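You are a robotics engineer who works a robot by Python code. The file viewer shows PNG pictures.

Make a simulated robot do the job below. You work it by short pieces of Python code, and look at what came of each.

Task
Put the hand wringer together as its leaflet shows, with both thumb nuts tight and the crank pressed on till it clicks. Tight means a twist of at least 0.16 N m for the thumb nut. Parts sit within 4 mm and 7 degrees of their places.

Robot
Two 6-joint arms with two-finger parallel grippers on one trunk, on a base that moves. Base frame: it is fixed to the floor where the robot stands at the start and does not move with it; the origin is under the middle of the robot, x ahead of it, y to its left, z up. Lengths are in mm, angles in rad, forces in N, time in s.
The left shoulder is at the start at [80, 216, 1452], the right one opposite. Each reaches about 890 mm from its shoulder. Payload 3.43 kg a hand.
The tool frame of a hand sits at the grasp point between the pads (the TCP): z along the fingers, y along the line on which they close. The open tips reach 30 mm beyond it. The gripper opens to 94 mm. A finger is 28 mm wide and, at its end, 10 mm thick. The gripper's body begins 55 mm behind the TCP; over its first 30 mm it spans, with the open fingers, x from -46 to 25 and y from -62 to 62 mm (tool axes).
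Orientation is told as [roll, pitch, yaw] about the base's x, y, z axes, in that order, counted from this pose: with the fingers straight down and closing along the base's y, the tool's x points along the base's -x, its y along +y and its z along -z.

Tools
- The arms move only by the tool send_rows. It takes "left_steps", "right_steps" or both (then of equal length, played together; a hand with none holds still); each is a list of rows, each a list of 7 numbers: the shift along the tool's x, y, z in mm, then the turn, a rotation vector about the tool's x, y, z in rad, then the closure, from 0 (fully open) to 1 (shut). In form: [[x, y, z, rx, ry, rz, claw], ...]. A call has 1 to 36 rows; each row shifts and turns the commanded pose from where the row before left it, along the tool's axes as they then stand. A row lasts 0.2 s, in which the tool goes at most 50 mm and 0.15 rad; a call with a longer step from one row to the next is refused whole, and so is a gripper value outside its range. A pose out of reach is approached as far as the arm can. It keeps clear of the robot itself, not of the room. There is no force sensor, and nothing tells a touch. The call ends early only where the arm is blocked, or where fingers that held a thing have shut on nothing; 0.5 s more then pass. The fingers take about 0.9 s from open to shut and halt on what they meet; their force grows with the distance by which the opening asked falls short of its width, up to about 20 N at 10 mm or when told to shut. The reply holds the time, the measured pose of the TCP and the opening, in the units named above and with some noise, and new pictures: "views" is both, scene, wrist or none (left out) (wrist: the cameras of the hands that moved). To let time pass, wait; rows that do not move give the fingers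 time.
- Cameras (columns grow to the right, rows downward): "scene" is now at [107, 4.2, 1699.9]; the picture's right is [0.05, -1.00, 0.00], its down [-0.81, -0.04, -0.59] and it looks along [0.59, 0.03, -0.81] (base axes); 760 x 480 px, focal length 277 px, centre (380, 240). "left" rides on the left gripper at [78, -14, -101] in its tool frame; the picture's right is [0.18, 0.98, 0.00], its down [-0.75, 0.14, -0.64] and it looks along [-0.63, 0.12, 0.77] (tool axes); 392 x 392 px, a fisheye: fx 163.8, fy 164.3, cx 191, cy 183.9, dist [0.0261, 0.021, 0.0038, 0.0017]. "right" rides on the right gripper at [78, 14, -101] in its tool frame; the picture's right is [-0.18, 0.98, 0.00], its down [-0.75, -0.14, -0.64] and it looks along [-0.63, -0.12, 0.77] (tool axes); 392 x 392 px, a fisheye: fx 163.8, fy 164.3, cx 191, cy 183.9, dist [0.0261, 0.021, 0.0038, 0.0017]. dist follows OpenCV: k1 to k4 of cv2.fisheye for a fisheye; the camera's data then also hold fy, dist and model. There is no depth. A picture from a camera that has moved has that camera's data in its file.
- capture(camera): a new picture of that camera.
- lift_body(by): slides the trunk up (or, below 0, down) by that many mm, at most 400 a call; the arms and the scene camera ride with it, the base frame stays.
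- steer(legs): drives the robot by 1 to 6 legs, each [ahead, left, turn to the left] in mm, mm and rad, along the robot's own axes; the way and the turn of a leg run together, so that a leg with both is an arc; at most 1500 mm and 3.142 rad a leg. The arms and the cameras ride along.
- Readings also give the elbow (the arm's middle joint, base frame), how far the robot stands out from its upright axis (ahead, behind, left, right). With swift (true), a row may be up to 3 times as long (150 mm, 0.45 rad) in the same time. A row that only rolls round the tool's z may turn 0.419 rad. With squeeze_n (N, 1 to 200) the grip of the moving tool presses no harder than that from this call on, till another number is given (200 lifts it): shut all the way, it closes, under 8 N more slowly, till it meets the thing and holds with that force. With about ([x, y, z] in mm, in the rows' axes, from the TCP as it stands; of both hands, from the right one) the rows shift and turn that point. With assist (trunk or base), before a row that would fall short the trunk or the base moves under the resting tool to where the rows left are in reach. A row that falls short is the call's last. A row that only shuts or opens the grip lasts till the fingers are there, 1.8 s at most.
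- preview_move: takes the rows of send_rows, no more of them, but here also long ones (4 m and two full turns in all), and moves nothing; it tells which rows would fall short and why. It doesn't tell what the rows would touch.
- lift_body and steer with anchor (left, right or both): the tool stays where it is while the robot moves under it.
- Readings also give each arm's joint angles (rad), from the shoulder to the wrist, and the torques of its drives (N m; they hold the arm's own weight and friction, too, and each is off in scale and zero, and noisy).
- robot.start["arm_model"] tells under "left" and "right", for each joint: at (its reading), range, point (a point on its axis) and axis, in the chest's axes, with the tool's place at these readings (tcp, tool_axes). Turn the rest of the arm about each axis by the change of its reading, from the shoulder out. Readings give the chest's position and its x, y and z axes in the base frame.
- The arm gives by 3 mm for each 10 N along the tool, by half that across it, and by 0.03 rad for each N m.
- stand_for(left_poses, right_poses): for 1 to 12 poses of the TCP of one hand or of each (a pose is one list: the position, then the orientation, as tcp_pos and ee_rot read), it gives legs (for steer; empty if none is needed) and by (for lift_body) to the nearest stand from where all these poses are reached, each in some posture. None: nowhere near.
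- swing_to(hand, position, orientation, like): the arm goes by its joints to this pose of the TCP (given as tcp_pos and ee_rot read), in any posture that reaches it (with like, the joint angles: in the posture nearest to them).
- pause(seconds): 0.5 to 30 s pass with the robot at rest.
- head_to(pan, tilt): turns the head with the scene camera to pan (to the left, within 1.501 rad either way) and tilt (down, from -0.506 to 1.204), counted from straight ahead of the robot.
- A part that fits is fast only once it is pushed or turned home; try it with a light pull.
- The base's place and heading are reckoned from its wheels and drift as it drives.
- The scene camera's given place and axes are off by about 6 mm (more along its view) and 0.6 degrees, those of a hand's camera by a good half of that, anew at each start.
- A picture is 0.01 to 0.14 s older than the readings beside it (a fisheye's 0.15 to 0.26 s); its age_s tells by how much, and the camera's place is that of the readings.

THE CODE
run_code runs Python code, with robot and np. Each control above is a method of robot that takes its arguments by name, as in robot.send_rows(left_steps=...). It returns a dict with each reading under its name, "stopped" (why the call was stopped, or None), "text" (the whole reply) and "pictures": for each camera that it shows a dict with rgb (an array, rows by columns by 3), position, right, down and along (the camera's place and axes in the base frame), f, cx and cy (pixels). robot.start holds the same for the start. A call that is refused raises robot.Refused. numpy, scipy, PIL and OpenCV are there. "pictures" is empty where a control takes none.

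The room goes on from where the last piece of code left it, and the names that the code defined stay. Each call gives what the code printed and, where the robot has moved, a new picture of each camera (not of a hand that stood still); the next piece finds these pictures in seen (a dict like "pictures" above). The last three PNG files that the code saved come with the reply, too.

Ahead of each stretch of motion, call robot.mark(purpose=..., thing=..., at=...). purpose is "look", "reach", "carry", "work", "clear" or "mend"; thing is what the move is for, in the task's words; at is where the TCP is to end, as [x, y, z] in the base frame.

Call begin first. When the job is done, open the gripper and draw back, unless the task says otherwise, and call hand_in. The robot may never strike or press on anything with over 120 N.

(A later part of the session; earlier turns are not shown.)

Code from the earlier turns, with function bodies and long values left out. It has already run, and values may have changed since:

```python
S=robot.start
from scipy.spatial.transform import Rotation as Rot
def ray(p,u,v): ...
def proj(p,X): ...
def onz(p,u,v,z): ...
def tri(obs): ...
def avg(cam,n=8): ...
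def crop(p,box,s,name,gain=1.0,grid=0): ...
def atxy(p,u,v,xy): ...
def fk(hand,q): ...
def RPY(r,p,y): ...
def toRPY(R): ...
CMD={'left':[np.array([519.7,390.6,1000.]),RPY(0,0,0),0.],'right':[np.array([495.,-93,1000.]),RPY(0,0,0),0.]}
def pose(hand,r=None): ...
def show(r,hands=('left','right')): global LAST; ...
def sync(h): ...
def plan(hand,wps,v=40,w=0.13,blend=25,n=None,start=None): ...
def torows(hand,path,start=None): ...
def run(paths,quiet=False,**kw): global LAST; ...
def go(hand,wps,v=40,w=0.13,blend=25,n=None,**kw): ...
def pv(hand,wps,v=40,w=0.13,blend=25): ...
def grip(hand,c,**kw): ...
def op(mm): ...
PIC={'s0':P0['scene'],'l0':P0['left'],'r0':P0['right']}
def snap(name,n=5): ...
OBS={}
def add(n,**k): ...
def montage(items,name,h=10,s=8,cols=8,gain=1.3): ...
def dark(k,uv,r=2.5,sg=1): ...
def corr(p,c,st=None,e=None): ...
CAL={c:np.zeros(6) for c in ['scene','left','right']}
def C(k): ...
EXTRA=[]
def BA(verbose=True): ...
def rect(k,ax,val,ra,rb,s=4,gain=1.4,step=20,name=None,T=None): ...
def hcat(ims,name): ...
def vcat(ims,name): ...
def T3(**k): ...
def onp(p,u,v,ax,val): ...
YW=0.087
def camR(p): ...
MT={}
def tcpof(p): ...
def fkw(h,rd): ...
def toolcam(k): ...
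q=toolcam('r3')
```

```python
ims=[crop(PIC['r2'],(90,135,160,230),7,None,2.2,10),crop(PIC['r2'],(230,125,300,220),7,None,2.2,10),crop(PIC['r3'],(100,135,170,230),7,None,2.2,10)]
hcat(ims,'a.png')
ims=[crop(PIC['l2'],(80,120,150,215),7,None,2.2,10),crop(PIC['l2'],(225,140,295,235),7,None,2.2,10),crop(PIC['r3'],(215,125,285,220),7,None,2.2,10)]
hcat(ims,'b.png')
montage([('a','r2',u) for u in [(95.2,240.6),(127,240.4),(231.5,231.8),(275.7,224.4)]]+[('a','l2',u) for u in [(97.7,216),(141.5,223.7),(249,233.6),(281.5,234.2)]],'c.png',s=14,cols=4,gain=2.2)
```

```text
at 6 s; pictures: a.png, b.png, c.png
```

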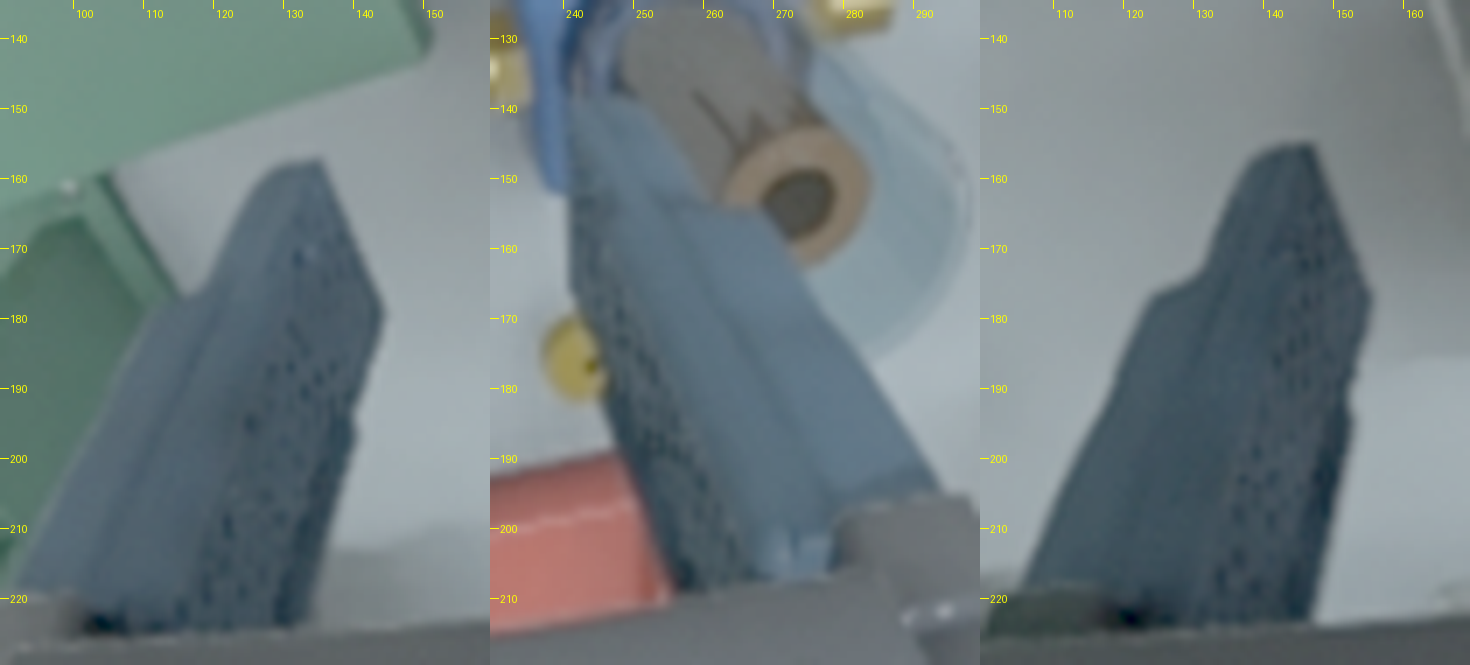

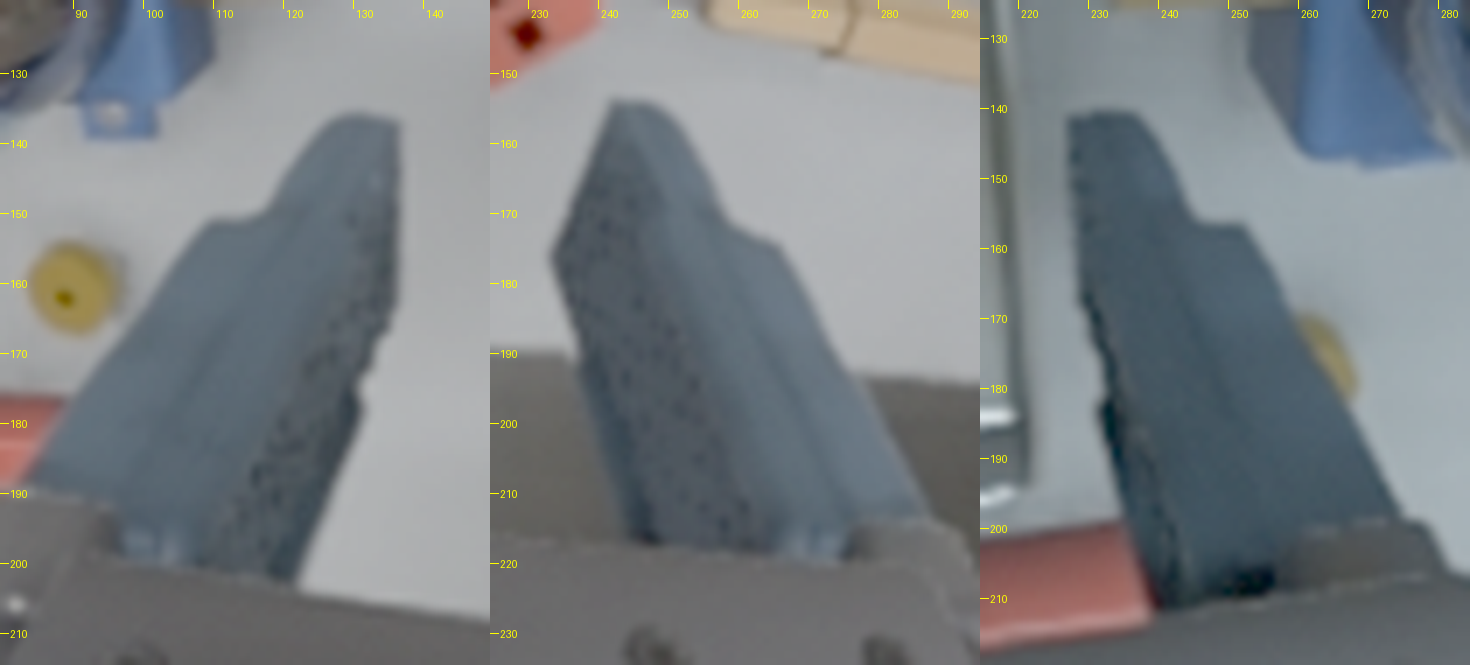

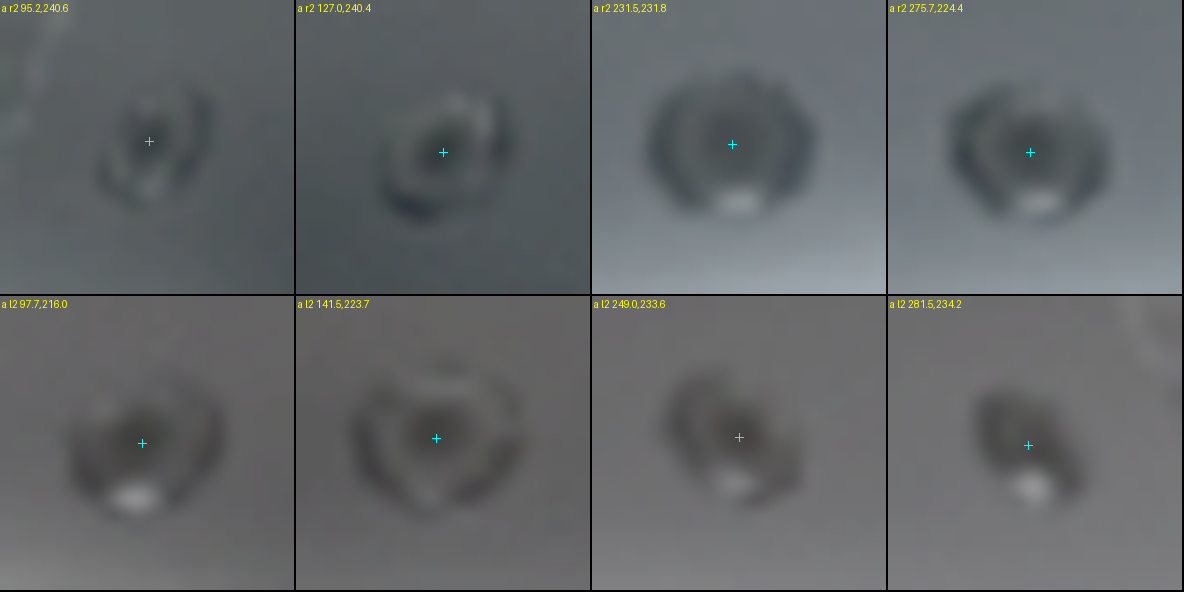

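```python
# fuse the pose of each hand picture from camera data, TCP reading and joint angles
def Rm(h):
    Rs=[(pose(h,p['rd'])[1].T@camR(p)) for p in PIC.values() if p['cam']==h]+[(fkw(h,p['rd'])[1].T@camR(p)) for p in PIC.values() if p['cam']==h]
    return Rot.from_matrix(np.array(Rs)).mean().as_matrix()
a=Rm('right');b=np.diag([1,-1,1.])@Rm('left')@np.diag([-1,1,1.]);print(a.round(4),b.round(4))
m=Rot.from_matrix(np.array([a,a,b])).mean().as_matrix()
MT['right']=(np.array([78,14,-101.]),m);MT['left']=(np.array([78,-14,-101.]),np.diag([1,-1,1.])@m@np.diag([-1,1,1.]))
def fuse(k):
    p=PIC[k];h=p['cam']
    if h=='scene': return
    p.setdefault('raw',{x:p[x] for x in ['position','right','down','along','cam']})
    t1,R1=tcpof(p['raw']);t2,R2=pose(h,p['rd']);t3,R3=fkw(h,p['rd'])
    t=.4*t1+.4*t2+.2*t3;R=Rot.from_matrix(np.array([R1,R2,R3])).mean().as_matrix()
    Rc=R@MT[h][1];p.update(position=t+R@MT[h][0],right=Rc[:,0],down=Rc[:,1],along=Rc[:,2],tcp=(t,R))
    print(k,'tcp',t.round(1),toRPY(R).round(4),'d',(t1-t).round(1),(t2-t).round(1),(t3-t).round(1))
for k in PIC: fuse(k)
_snap=snap
def snap(name,n=4):
    p=_snap(name,n);fuse(name);return p
def tcam(h,cal=None,rgb=None):
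    p=dict(PIC[h[0]+'0']);R=MT[h][1];p.update(position=MT[h][0],right=R[:,0],down=R[:,1],along=R[:,2])
    if rgb is not None: p['rgb']=rgb
    return corr(p,(cal or CAL)[h])
def toolcam(k): return tcam(PIC[k]['cam'],None,PIC[k]['rgb'])
TF={'scrA':[('right',-1,0,95.4,240.8),('right',1,0,275.7,224.3),('left',-1,0,97.8,215.9),('left',1,0,281.5,234.1)],
'scrB':[('right',-1,0,127.1,240.4),('right',1,0,231.5,231.8),('left',-1,0,141.5,223.6),('left',1,0,248.8,233.7)],
'tipA':[('right',-1,47,135.4,157.2),('right',1,47,240.8,139.2),('right',-1,34.9,147.1,154.7),('right',1,34.9,226.9,141.0),('left',-1,47,136.6,136.8),('left',1,47,241.8,153.7)],
'tipB':[('right',-1,47,144.6,179.2),('right',1,47,241,165),('right',-1,34.9,155.8,177),('left',-1,47,136.2,163),('left',1,47,232.9,176.3)]}
_tc={}
def tf(cal,X=None,pr=False):
    key=(cal['left'].tobytes(),cal['right'].tobytes())
    if key in _tc and not pr: return _tc[key]
    cams={h:tcam(h,cal) for h in ['left','right']};out=[];Q={}
    for n,ob in TF.items():
        A=np.zeros((3,3));b=np.zeros(3)
        for h,sg,g,u,v in ob:
            o,d=ray(cams[h],u,v);o=o*[1,sg,1]-[0,g,0];d=d*[1,sg,1];M=np.eye(3)-np.outer(d,d);A+=M;b+=M@o
        P=np.linalg.solve(A,b);Q[n]=P
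        e=np.concatenate([proj(cams[h],(P+[0,g,0])*[1,sg,1])-[u,v] for h,sg,g,u,v in ob]);out.append(e/(.6 if n=='tipB' else .3))
        if pr: print(n,P.round(2),e.round(1))
    out.append([(Q['tipA'][0]+Q['tipB'][0])/1.5,(Q['tipA'][1])/1.0])
    _tc[key]=np.concatenate(out);return _tc[key]
tf(CAL,pr=True);EXTRA[:]=[tf]
import inspect
BA();tf(CAL,pr=True);
```

```text
[[-0.1838 -0.7538 -0.6309]
 [ 0.983  -0.1411 -0.1179]
 [-0.0002 -0.6418  0.7668]] [[-0.1855 -0.7539 -0.6302]
 [ 0.9826 -0.1417 -0.1197]
 [ 0.0009 -0.6415  0.7671]]
l0 tcp [519.4 391.  999.8] [ 0.0001 -0.0002 -0.    ] d [-0.9  0.2  0.3] [ 0.3 -0.4 -0.2] [ 1.3  0.4 -0.2]
r0 tcp [495.  -92.9 999.6] [ 0.0001 -0.0003 -0.0002] d [ 0.  -0.8  0.1] [-0.3  0.8 -0.1] [ 0.5 -0.1 -0.1]
r1 tcp [ 497.3  107.6 1000.9] [-0.0019  0.0004 -0.0009] d [0.4 0.3 0.4] [-0.5 -0.5 -0.5] [0.3 0.3 0.1]
r2 tcp [ 708.3  203.1 1002.3] [ 0.0003 -0.0003  0.0102] d [ 0.7  0.1 -0.9] [-0.8 -0.4  0.9] [0.1 0.5 0. ]
l2 tcp [ 728.4  487.6 1000.2] [ 0.0007 -0.0004  0.0099] d [-0.1 -0.2  0.4] [ 0.  -0.1 -0.5] [0.2 0.6 0.2]
r3 tcp [775.7 201.8 896.6] [-0.0032 -0.1192  0.0901] d [ 0.2 -0.  -0.4] [ 0.5 -0.6  0.6] [-1.5  1.2 -0.3]
scrA [ 32.59  33.12 -72.48] [ 1.8 -1.1  0.9 -1.3  1.6  1.7  2.5  1. ]
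scrB [ 32.42  18.25 -72.4 ] [ 1.8 -1.   1.5 -1.3  2.1  1.5  2.4  0.9]
tipA [23.35 -5.82  6.6 ] [ 0.5 -0.1  1.6  0.2  2.9 -0.5 -0.5  0.5  0.  -0.4  2.4  0.1]
tipB [ 2.76 -6.88  3.57] [ 0.4  0.2  1.3 -0.1  2.6  0.2  0.8 -0.8  2.3  0.2]
scene [-0.2  1.4 -8.5] [-0.013  -0.0058  0.009 ] sd [3.  2.7 2.9] [0.0028 0.0032 0.0022]
left [0.5 4.4 1.4] [-0.0016  0.008   0.0069] sd [0.3 1.2 1.3] [0.0022 0.0018 0.0012]
right [2.1 0.8 1.1] [-0.0068  0.0037 -0.0012] sd [0.3 1.2 1.3] [0.002  0.0017 0.0012]
{0: array([ 2.1353, -0.4211,  0.0012])} cost 90.0 dof 98
nut1 [605.4 351.7 837.2] [1.1 0.4 1.7] {}
nut2 [854.5 295.2 836.3] [1.6 0.6 2. ] {}
fscrew [699.7 305.4 825.2] [1.1 0.4 1.7] {'l0': 1.0, 'r3': 0.8}
ftop [747.2 309.7 924.5] [1.1 0.4 1.5] {'r2': 0.6}
barL [687.1 111.7 869.9] [1.1 0.7 1.7] {'r2': 0.8}
barR [ 747.4 -134.2  872.3] [1.5 2.  2.2] {}
cart [970.5 149.5 892.8] [2.1 1.2 2.1] {}
spr1 [556.7 195.1 853.9] [1.1 0.5 1.7] {}
studL [ 782.1   -9.6 1093.5] [1.4 1.4 1.5] {}
hub [749.7 553.3 850.5] [1.4 1.  2.1] {'r2': 0.7}
scrFL [764.5  -4.7 828.6] [1.6 2.7 2.8] {}
baseBL [845.   11.6 829.8] [1.8 1.6 2.2] {}
scrA [ 23.23  38.9  -67.76] [-0.  -0.2  0.  -0.1  0.   0.3  0.   0. ]
scrB [ 23.01  21.44 -67.66] [-0.1  0.1  0.1  0.   0.   0.1 -0.1 -0.2]
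tipA [12.96  0.22 24.02] [-0.1 -0.1 -0.   0.3  0.3 -0.1  0.   0.2 -0.2 -0.2  0.1 -0.1]
tipB [-12.43  -0.13  22.59] [ 0.   0.2  0.1 -0.1  0.2  0.5  0.1 -0.7  0.1  0. ]
at 6 s; pictures: none, as the robot has not moved
```

```python
a=T3(r3=(186.3,199.5),l2=(51.5,165.2),r2=(196.5,190.8))[0];b=T3(r3=(221.3,194.5),r2=(219.3,186),l2=(68,165.4))[0];c=T3(r3=(125.5,6),r2=(158.6,83))[0];d=T3(r2=(193.5,74),l2=(39.3,56.5))[0]
print(a,b,c,d,(a+b+c+d)/4)
def resync(k):
    h=PIC[k]['cam'];CMD[h][0],CMD[h][1]=PIC[k]['tcp'][0].copy(),PIC[k]['tcp'][1].copy()
resync('r3')
ce=(a+b+c+d)/4;y=ce[1]+(777-ce[0])*.087;print(y)
robot.mark(purpose='reach',thing='drip tray',at=[777,float(y),856])
r=go('right',[([777,y,856],RPY(0,-.12,YW))],v=25)
if not r['stopped']:
    snap('r4');r=grip('right',1);snap('r5')
    crop(PIC['r5'],(0,0,392,300),3.5,'a.png',gain=1.4,grid=10)
```

```text
[871.6 189.3 843.7] [867.1 239.4 842.5] [647.4 166.6 838.1] [644.5 220.2 844.2] [757.65  203.875 842.125]
205.55845
t 7.1 stopped None chest [213.0, 93.5, 1451.8]
right [774.6, 204.4, 854.6] [-0.004, -0.119, 0.09] open 69.7 | cmd [777.  205.6 856. ] [ 0.    -0.12   0.087]
   q [-0.613, 0.829, 0.0, 0.278, -0.073, -1.007, 0.569] tq [0.9, 21.09, -2.0, 6.18, 0.03, 0.3, -0.07]
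r4 tcp [774.9 205.3 854.8] [-0.0031 -0.1187  0.09  ] d [ 1.1  0.1 -0.3] [-0.3 -0.9 -0.2] [-1.5  1.7  0.8]
t 8.9 stopped None chest [213.4, 92.1, 1449.8]
right [775.2, 206.0, 854.8] [-0.002, -0.121, 0.081] open 55.8 | cmd [777.  205.6 856. ] [ 0.    -0.12   0.087]
   q [-0.613, 0.834, 0.0, 0.271, -0.075, -1.004, 0.576] tq [0.78, 20.03, -1.87, 5.9, -0.11, 0.38, 0.04]
r5 tcp [775.7 205.6 854.7] [-0.0025 -0.121   0.0828] d [ 0.9 -0.6 -0.1] [-0.5  0.4  0.1] [-0.8  0.4  0. ]
at 9 s; pictures: scene, right, a.png
```

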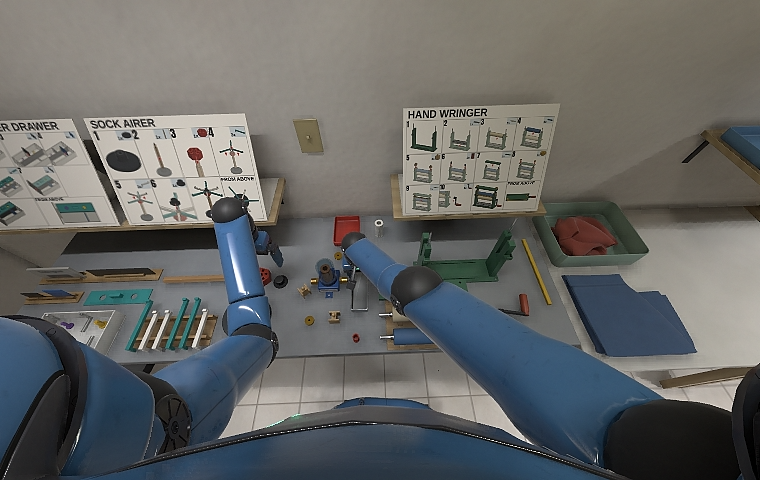

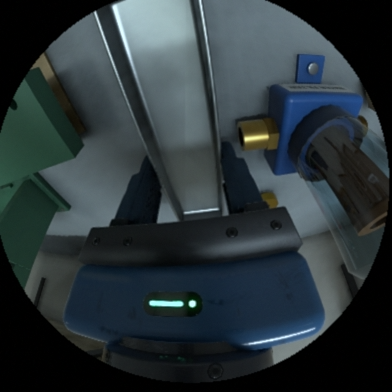

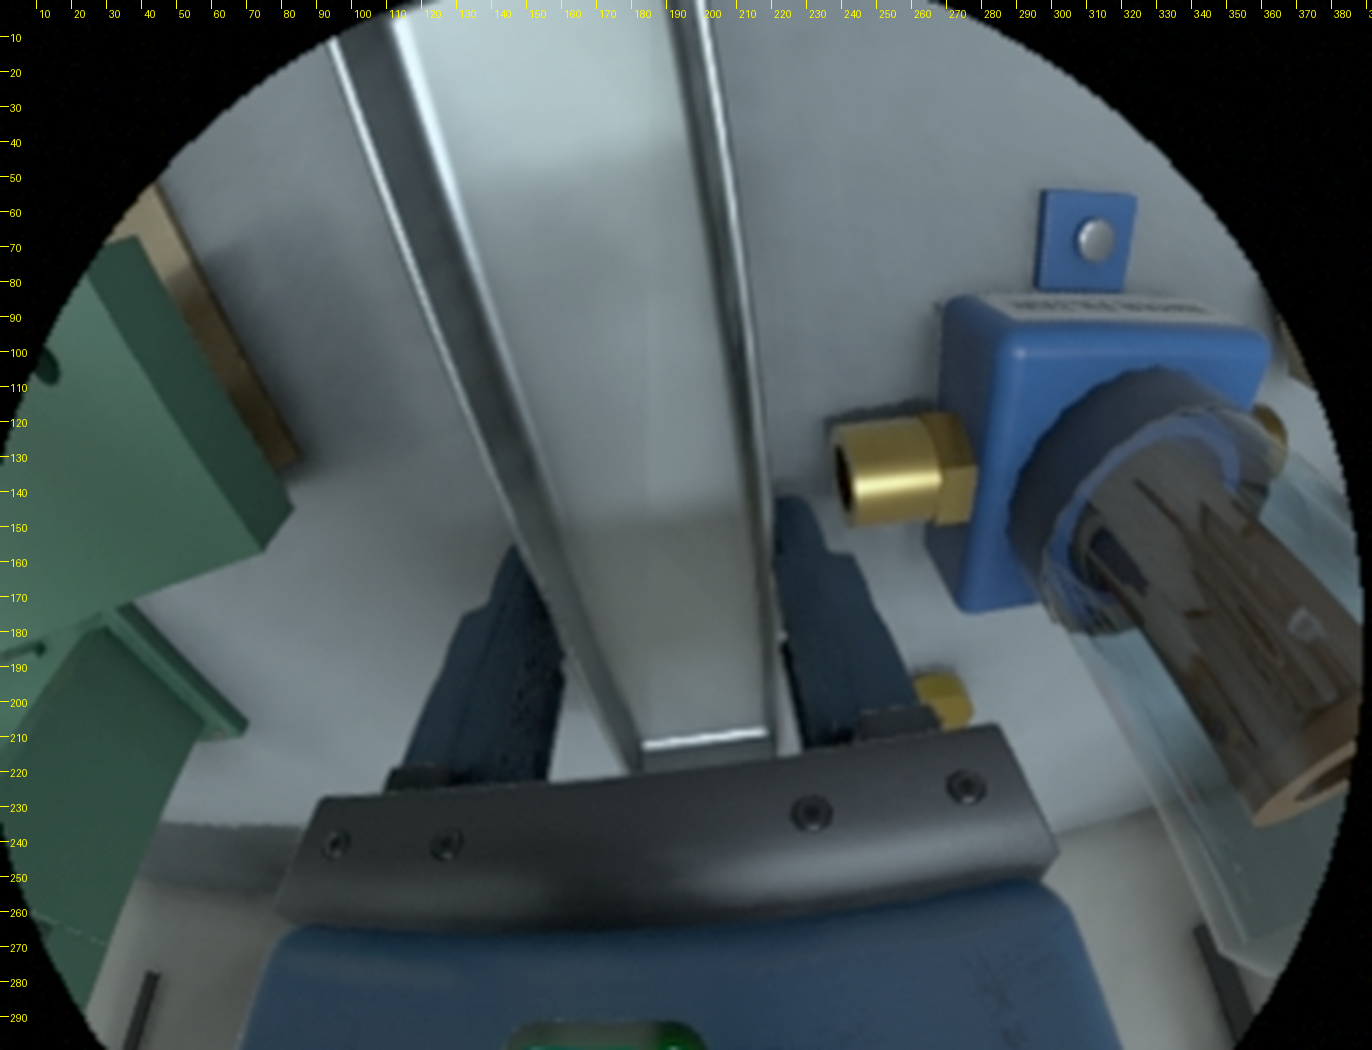

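```python
Y9=YW+np.pi/2
wps=[([768,203,900],),([705,120,945],RPY(0,-.12,.6)),([675,0,945],RPY(0,-.12,1.2)),([690,-127,945],RPY(0,-.12,Y9))]
pv('right',wps)
robot.mark(purpose='carry',thing='drip tray',at=[814,-116,864])
r=go('right',wps)
snap('r6');snap('s6')
crop(PIC['r6'],(0,0,392,392),3.5,'a.png',gain=1.6,grid=10)
crop(PIC['s6'],(380,190,580,370),7,'b.png',gain=1.3,grid=10)
```

```text
every row is in reach
t 12.5 stopped None chest [213.7, 92.0, 1449.7]
right [689.0, -125.2, 944.2] [0.0, -0.119, 1.655] open 55.8 | cmd [ 690. -127.  945.] [-0.    -0.12   1.658]
   q [0.08, 0.122, 0.0, 1.73, 0.122, -1.869, -1.689] tq [0.63, 11.6, -1.73, 7.51, 0.05, 0.16, 0.03]
r6 tcp [ 688.9 -125.1  944.2] [ 0.0007 -0.119   1.6545] d [0.1 0.8 0.3] [ 0.1 -0.1  0. ] [-0.4 -1.4 -0.6]
at 13 s; pictures: scene, right, a.png, b.png
```

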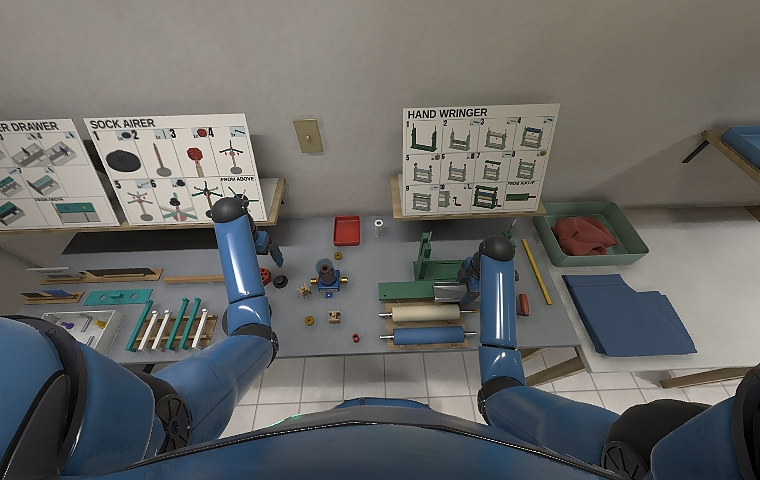

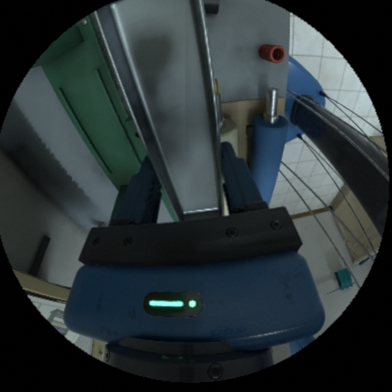

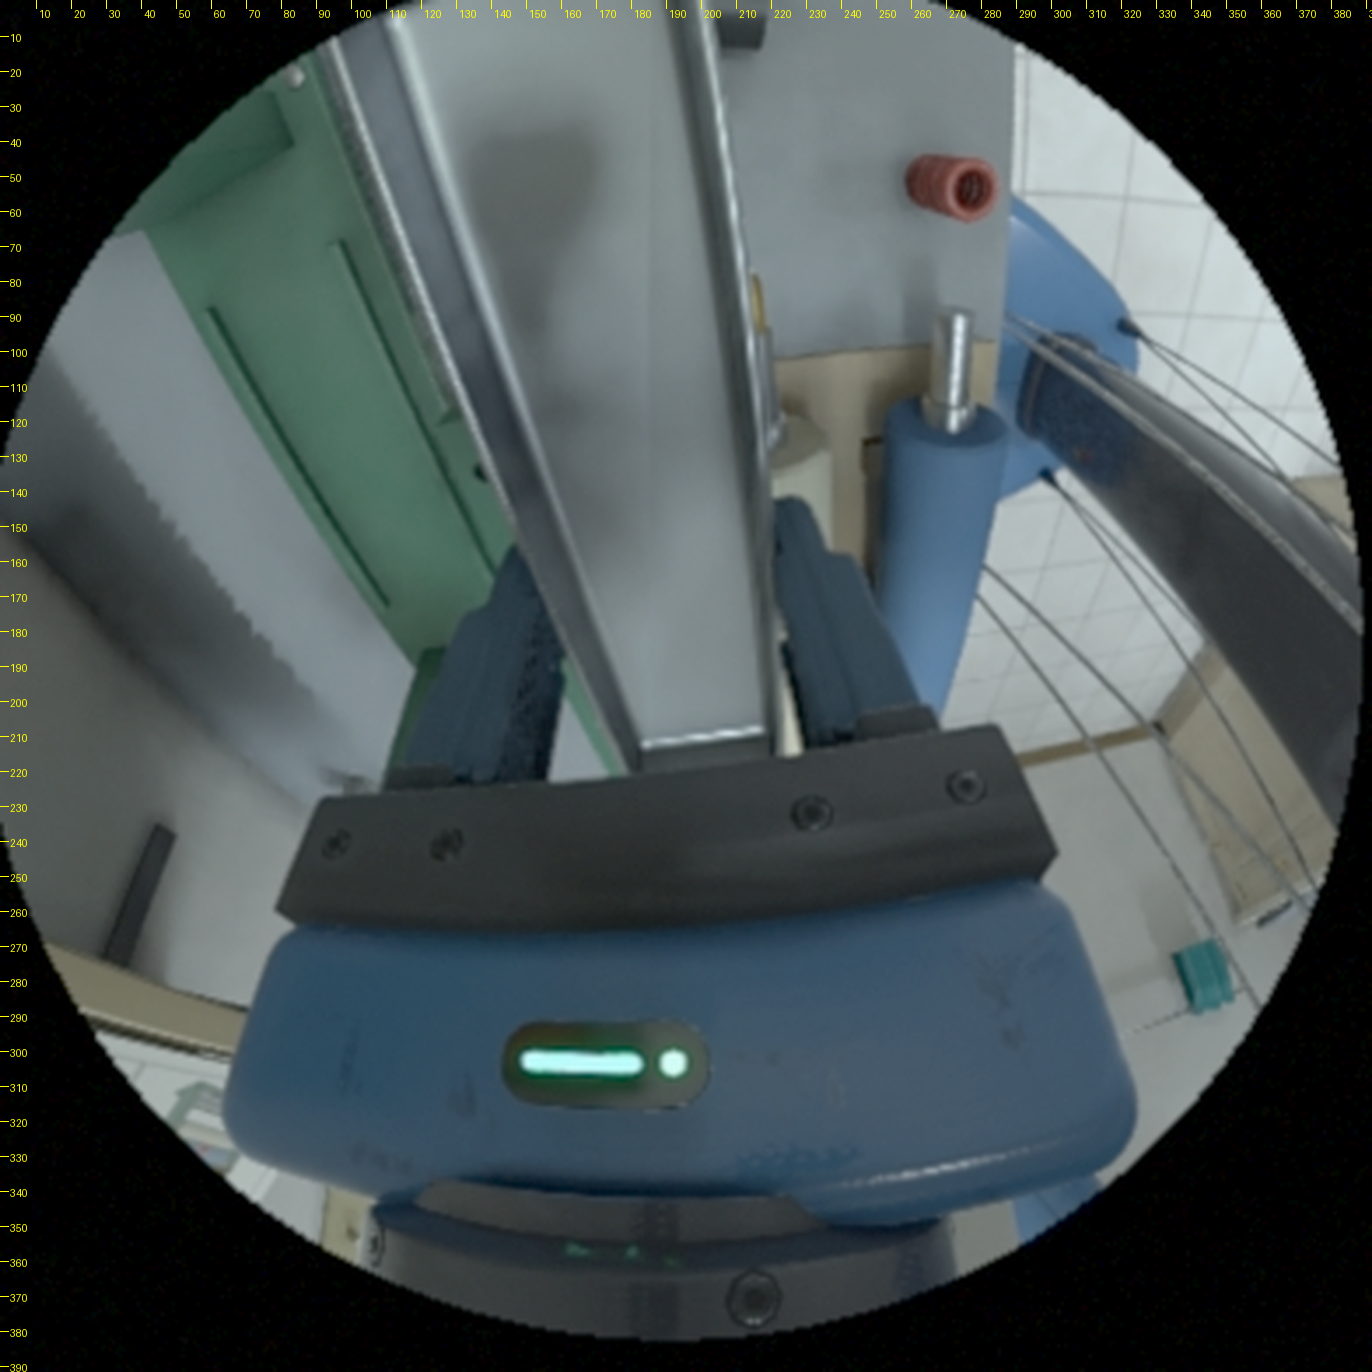

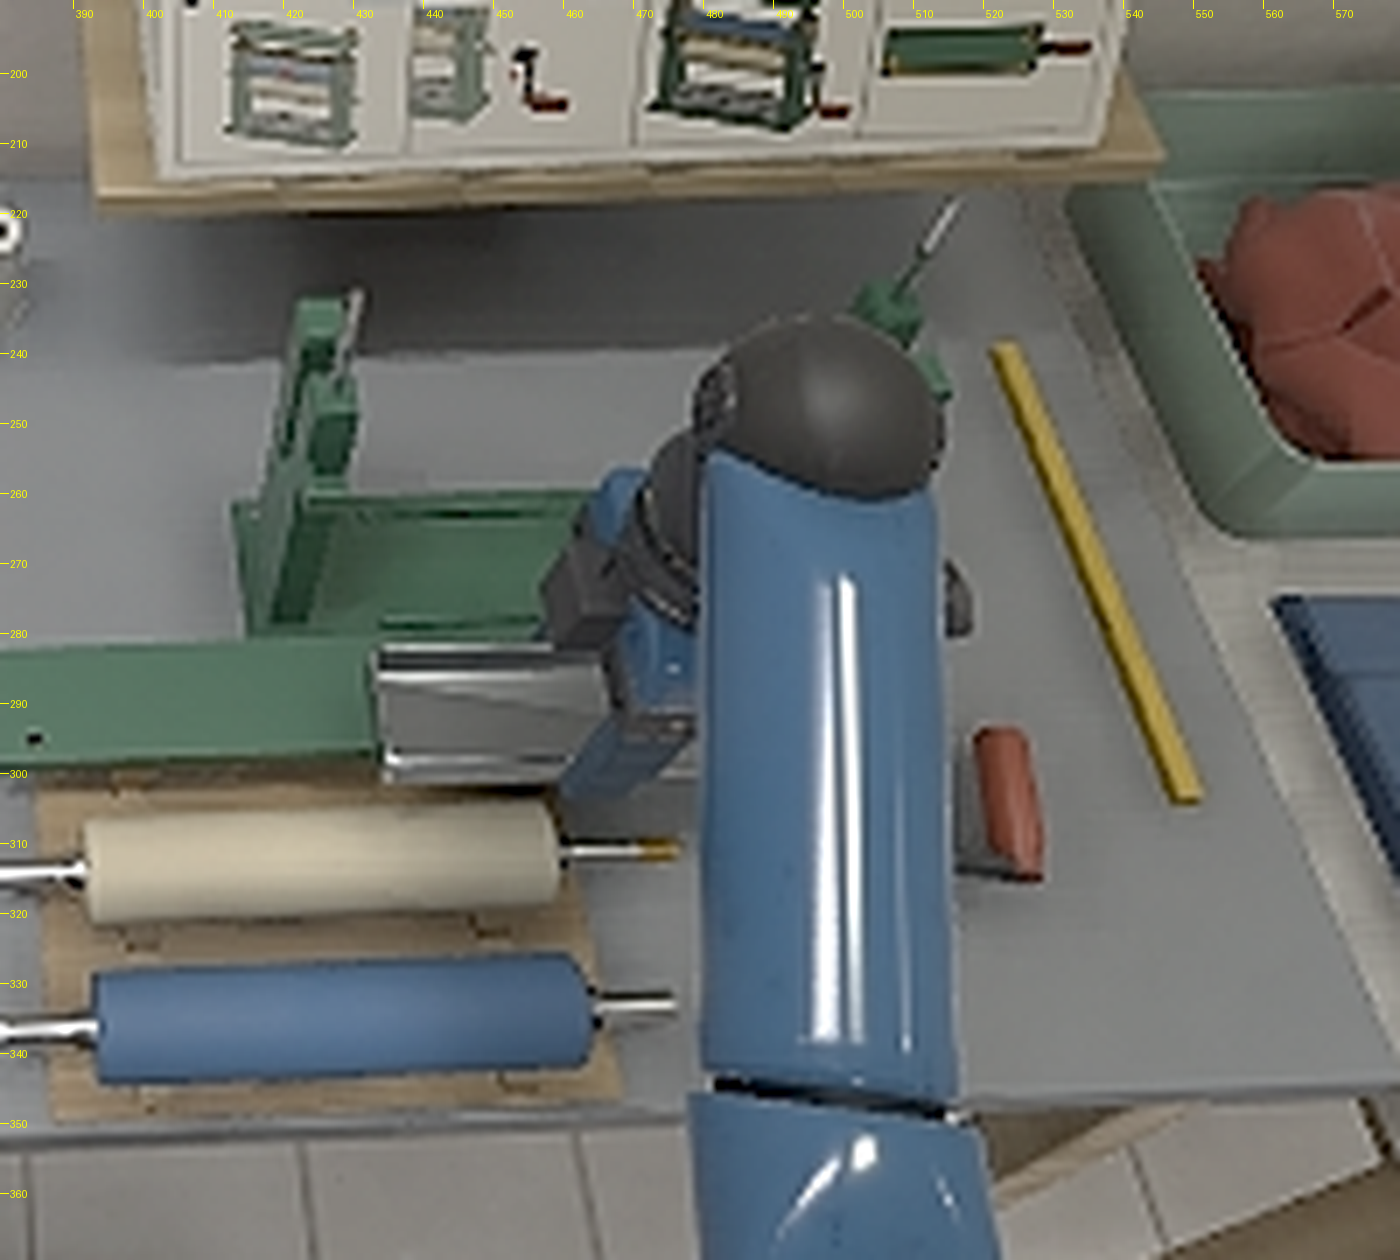

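```python
add('scrFR',r6=(84,21.7),s2=(495,278.9))
add('RinF',r6=(83.8,41.2),s2=(488.7,276.5),s1=(454.5,227.4),r2=(42.5,187.7))
add('LoutF',r3=(47.5,156.3),r2=(101,165.3),s2=(418.3,278.7),r5=(29.5,178.3))
add('LoutB',r3=(71.3,183),r5=(58,205))
add('spr2',r6=(276.3,53.6),s1=(451.2,270),s2=(489.3,332.5))
add('barR',r6=(137.5,134.3));add('barL',s6=dark('s6',(384.5,295),2));add('fscrew',r5=(312.5,68.2))
add('nut1',s6=dark('s6',(308.7,319.8),2));add('nut2',s6=dark('s6',(338,255.5),2));add('ftop',s6=dark('s6',(324.4,267.9),3));add('cart',s6=dark('s6',(378.2,222.5),3));add('studL',s6=(430.5,231.7))
BA();tf(CAL,pr=True)
print(onz(C('r6'),119.8,185.2,830),onz(C('r6'),77.5,25.5,830))
vcat([rect('r6','z',830,(740,900),(-300,30)),rect('r3','z',830,(740,900),(-300,30))],'b.png')
montage([(n,k,uv) for n in OBS for k,uv in OBS[n].items() if k in('s6','r6','r5','r3') or n in ('RinF','LoutF','spr2')],'a.png')
```

```text
scene [ 0.8  2.9 -5.3] [-0.0131 -0.0077  0.0101] sd [2.7 2.4 1.9] [0.0025 0.0027 0.0017]
left [0.8 4.  0.3] [0.0002 0.0065 0.0069] sd [0.3 1.1 1.1] [0.002  0.0018 0.0012]
right [ 1.8  0.4 -0.1] [-0.0049  0.0057 -0.001 ] sd [0.3 1.1 1.1] [0.0017 0.0014 0.0011]
{0: array([ 3.4507, -0.1255,  0.0016])} cost 121.2 dof 129
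nut1 [604.1 351.7 839.1] [0.8 0.4 1.5] {}
nut2 [851.7 295.6 838.4] [1.2 0.6 1.8] {}
fscrew [698.  305.7 827.5] [0.7 0.4 1.5] {'r2': 0.6, 'l0': 1.1, 'r3': 0.7}
ftop [745.5 309.9 925.6] [0.7 0.4 1.5] {'r2': 0.6}
barL [685.7 113.  871.6] [0.6 0.5 1.6] {'r2': 0.9}
barR [ 745.7 -131.4  873.3] [0.5 0.7 1.6] {}
cart [967.1 150.7 894.6] [1.4 0.8 1.9] {}
spr1 [555.7 195.8 855.5] [0.7 0.5 1.5] {}
studL [ 780.4   -8.1 1093.4] [0.8 0.9 1.5] {}
hub [747.4 552.2 853. ] [1.1 0.9 1.9] {'r2': 0.7}
scrFL [762.8  -3.  829.7] [1.3 2.6 2.7] {}
baseBL [842.6  13.5 831.1] [1.1 1.1 1.8] {}
scrFR [ 786.5 -267.4  833.1] [4.3 2.4 8.3] {}
RinF [ 793.8 -247.   833.4] [0.9 0.8 1.9] {}
LoutF [770.8  -1.1 833.2] [0.7 1.1 1.7] {}
LoutB [825.2  10.7 835.6] [2.8 3.9 2.9] {}
spr2 [ 588.9 -207.5  856.4] [0.7 0.8 1.8] {}
scrA [ 24.11  39.04 -68.19] [-0.  -0.1 -0.  -0.2  0.   0.2  0.   0.1]
scrB [ 24.01  21.47 -68.16] [-0.1  0.2  0.1 -0.   0.   0.  -0.1 -0.2]
tipA [13.37  0.8  25.16] [-0.1 -0.1 -0.1  0.3  0.2 -0.1  0.1  0.2 -0.2 -0.2  0.1 -0.1]
tipB [-12.75   0.66  24.3 ] [ 0.1  0.2  0.  -0.1  0.1  0.6  0.1 -0.7  0.   0. ]
[833.62408158  -8.97527186 830.        ] [ 797.36659193 -267.12509205  830.        ]
at 13 s; pictures: b.png, a.png
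```

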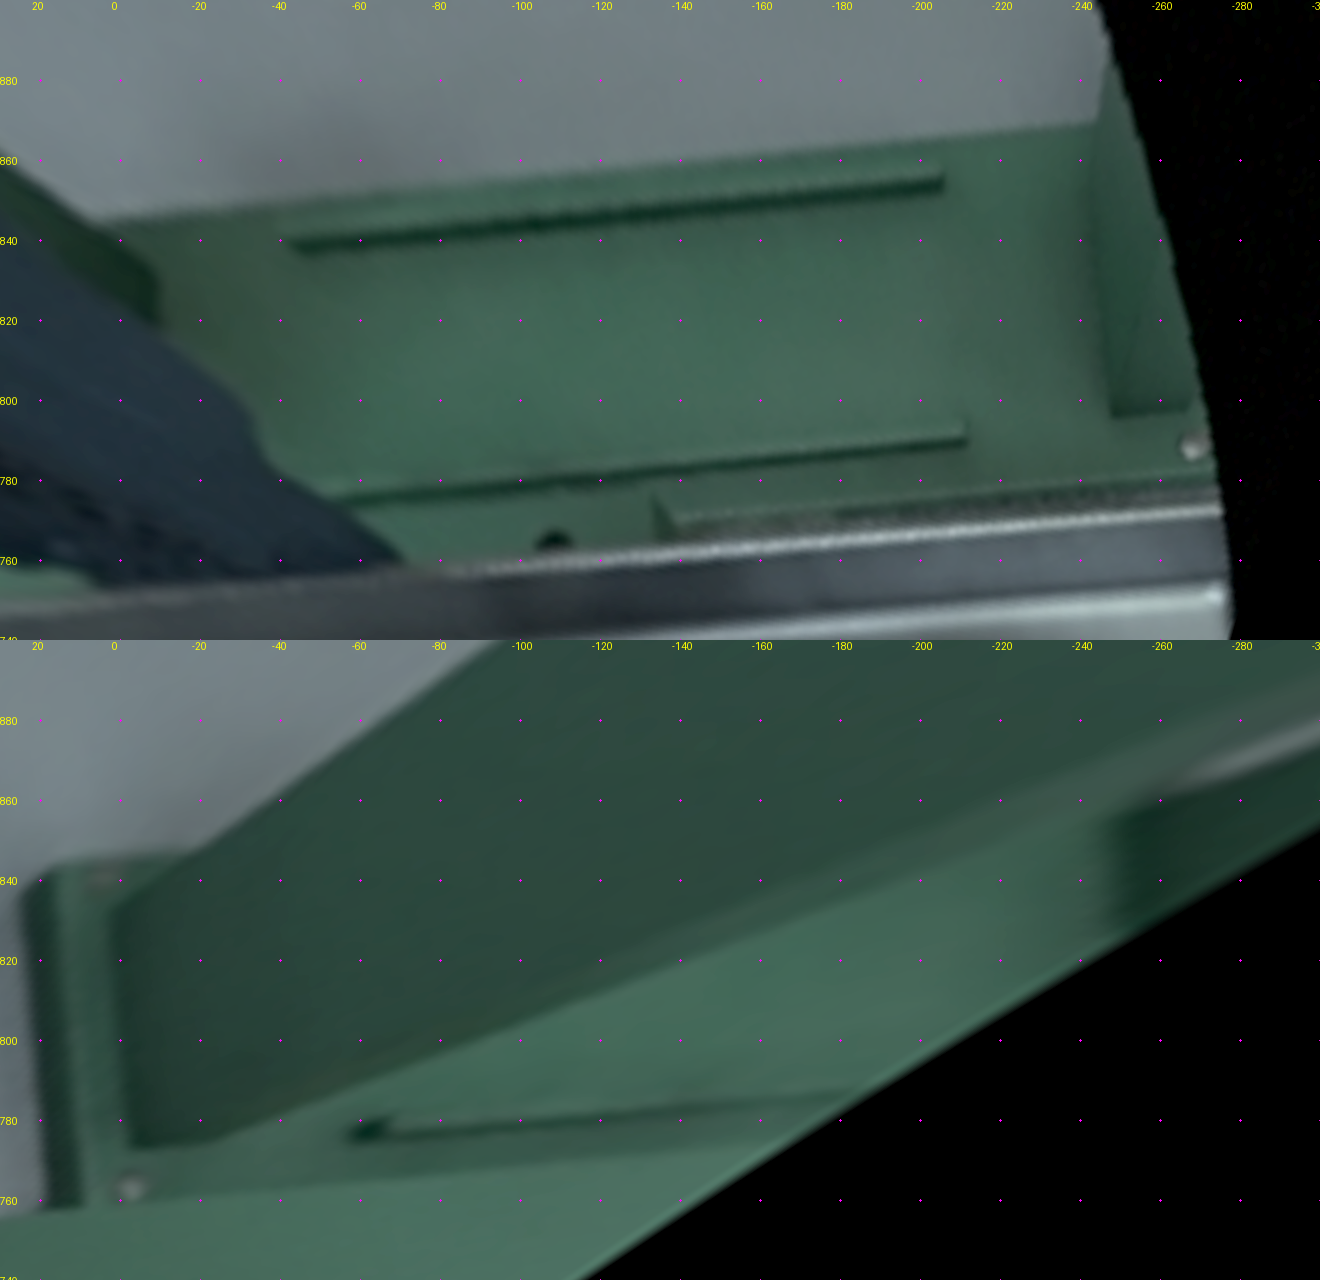

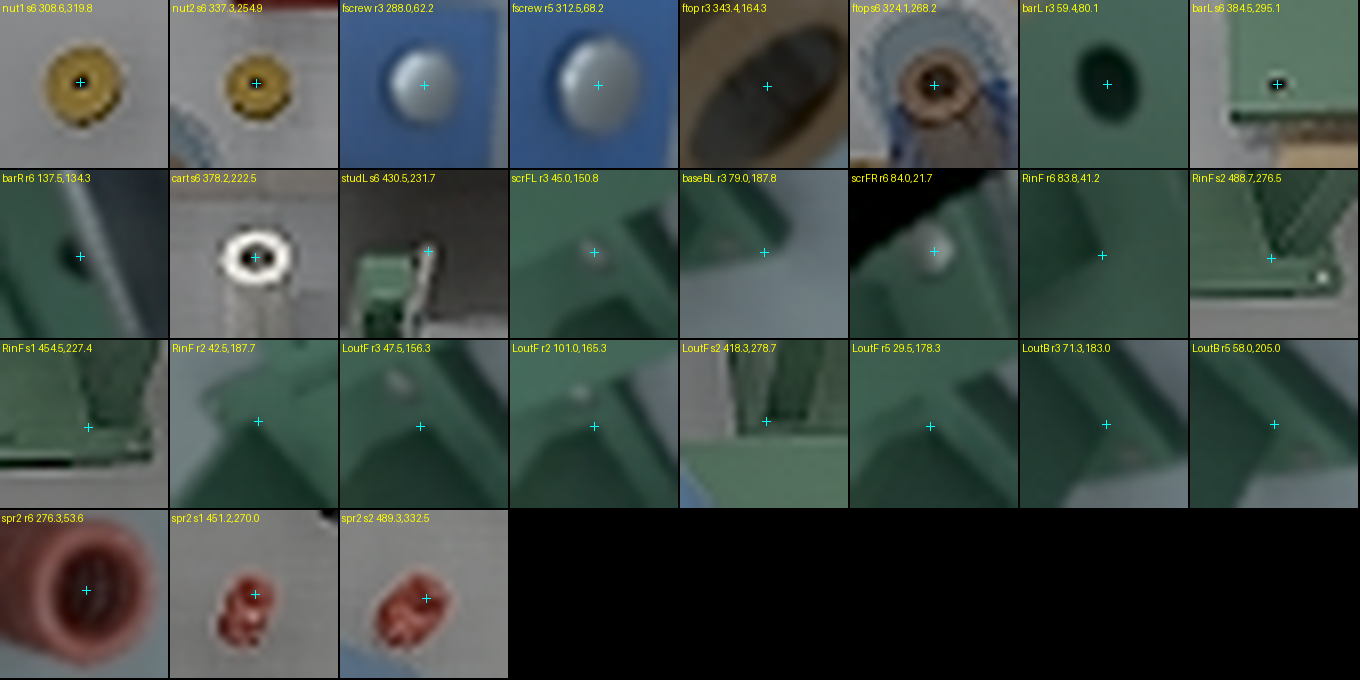

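```python
a=T3(r3=(186.3,199.5),l2=(51.5,165.2),r2=(196.5,190.8))[0];b=T3(r3=(221.3,194.5),r2=(219.3,186),l2=(68,165.4))[0];c=T3(r3=(125.5,6),r2=(158.6,83))[0];d=T3(r2=(193.5,74),l2=(39.3,56.5))[0]
print(a,b,c,d,(a+b+c+d)/4)
def RZ(a): return Rot.from_rotvec([0,0,a]).as_matrix()
T=(np.array([775.7,205.6,0]),RZ(.087))
hcat([rect(k,'z',845,(-145,110),(-40,40),T=T,step=10) for k in ['r2','r3','r4','r5']],'a.png')
t6=PIC['r6']['tcp'][0];T=(np.array([t6[0],t6[1],t6[2]-854.7]),RZ(1.6545))
hcat([rect(k,'z',845,(-145,110),(-40,40),T=T,step=10) for k in ['r6','s6']],'b.png')
FR=(np.array([812.7,-130.1,0]),RZ(.097))
hcat([rect(k,'x',-30,(820,1110),(90,160),T=FR,step=10) for k in ['s6','r2','s1']]+[rect(k,'x',-30,(820,1110),(-160,-90),T=FR,step=10) for k in ['s2','r2','s1']],'c.png')
```

```text
[868.7 190.2 845.5] [864.4 240.  844.2] [646.  167.3 839.5] [643.  220.8 846.2] [755.525 204.575 843.85 ]
at 13 s; pictures: a.png, b.png, c.png
```

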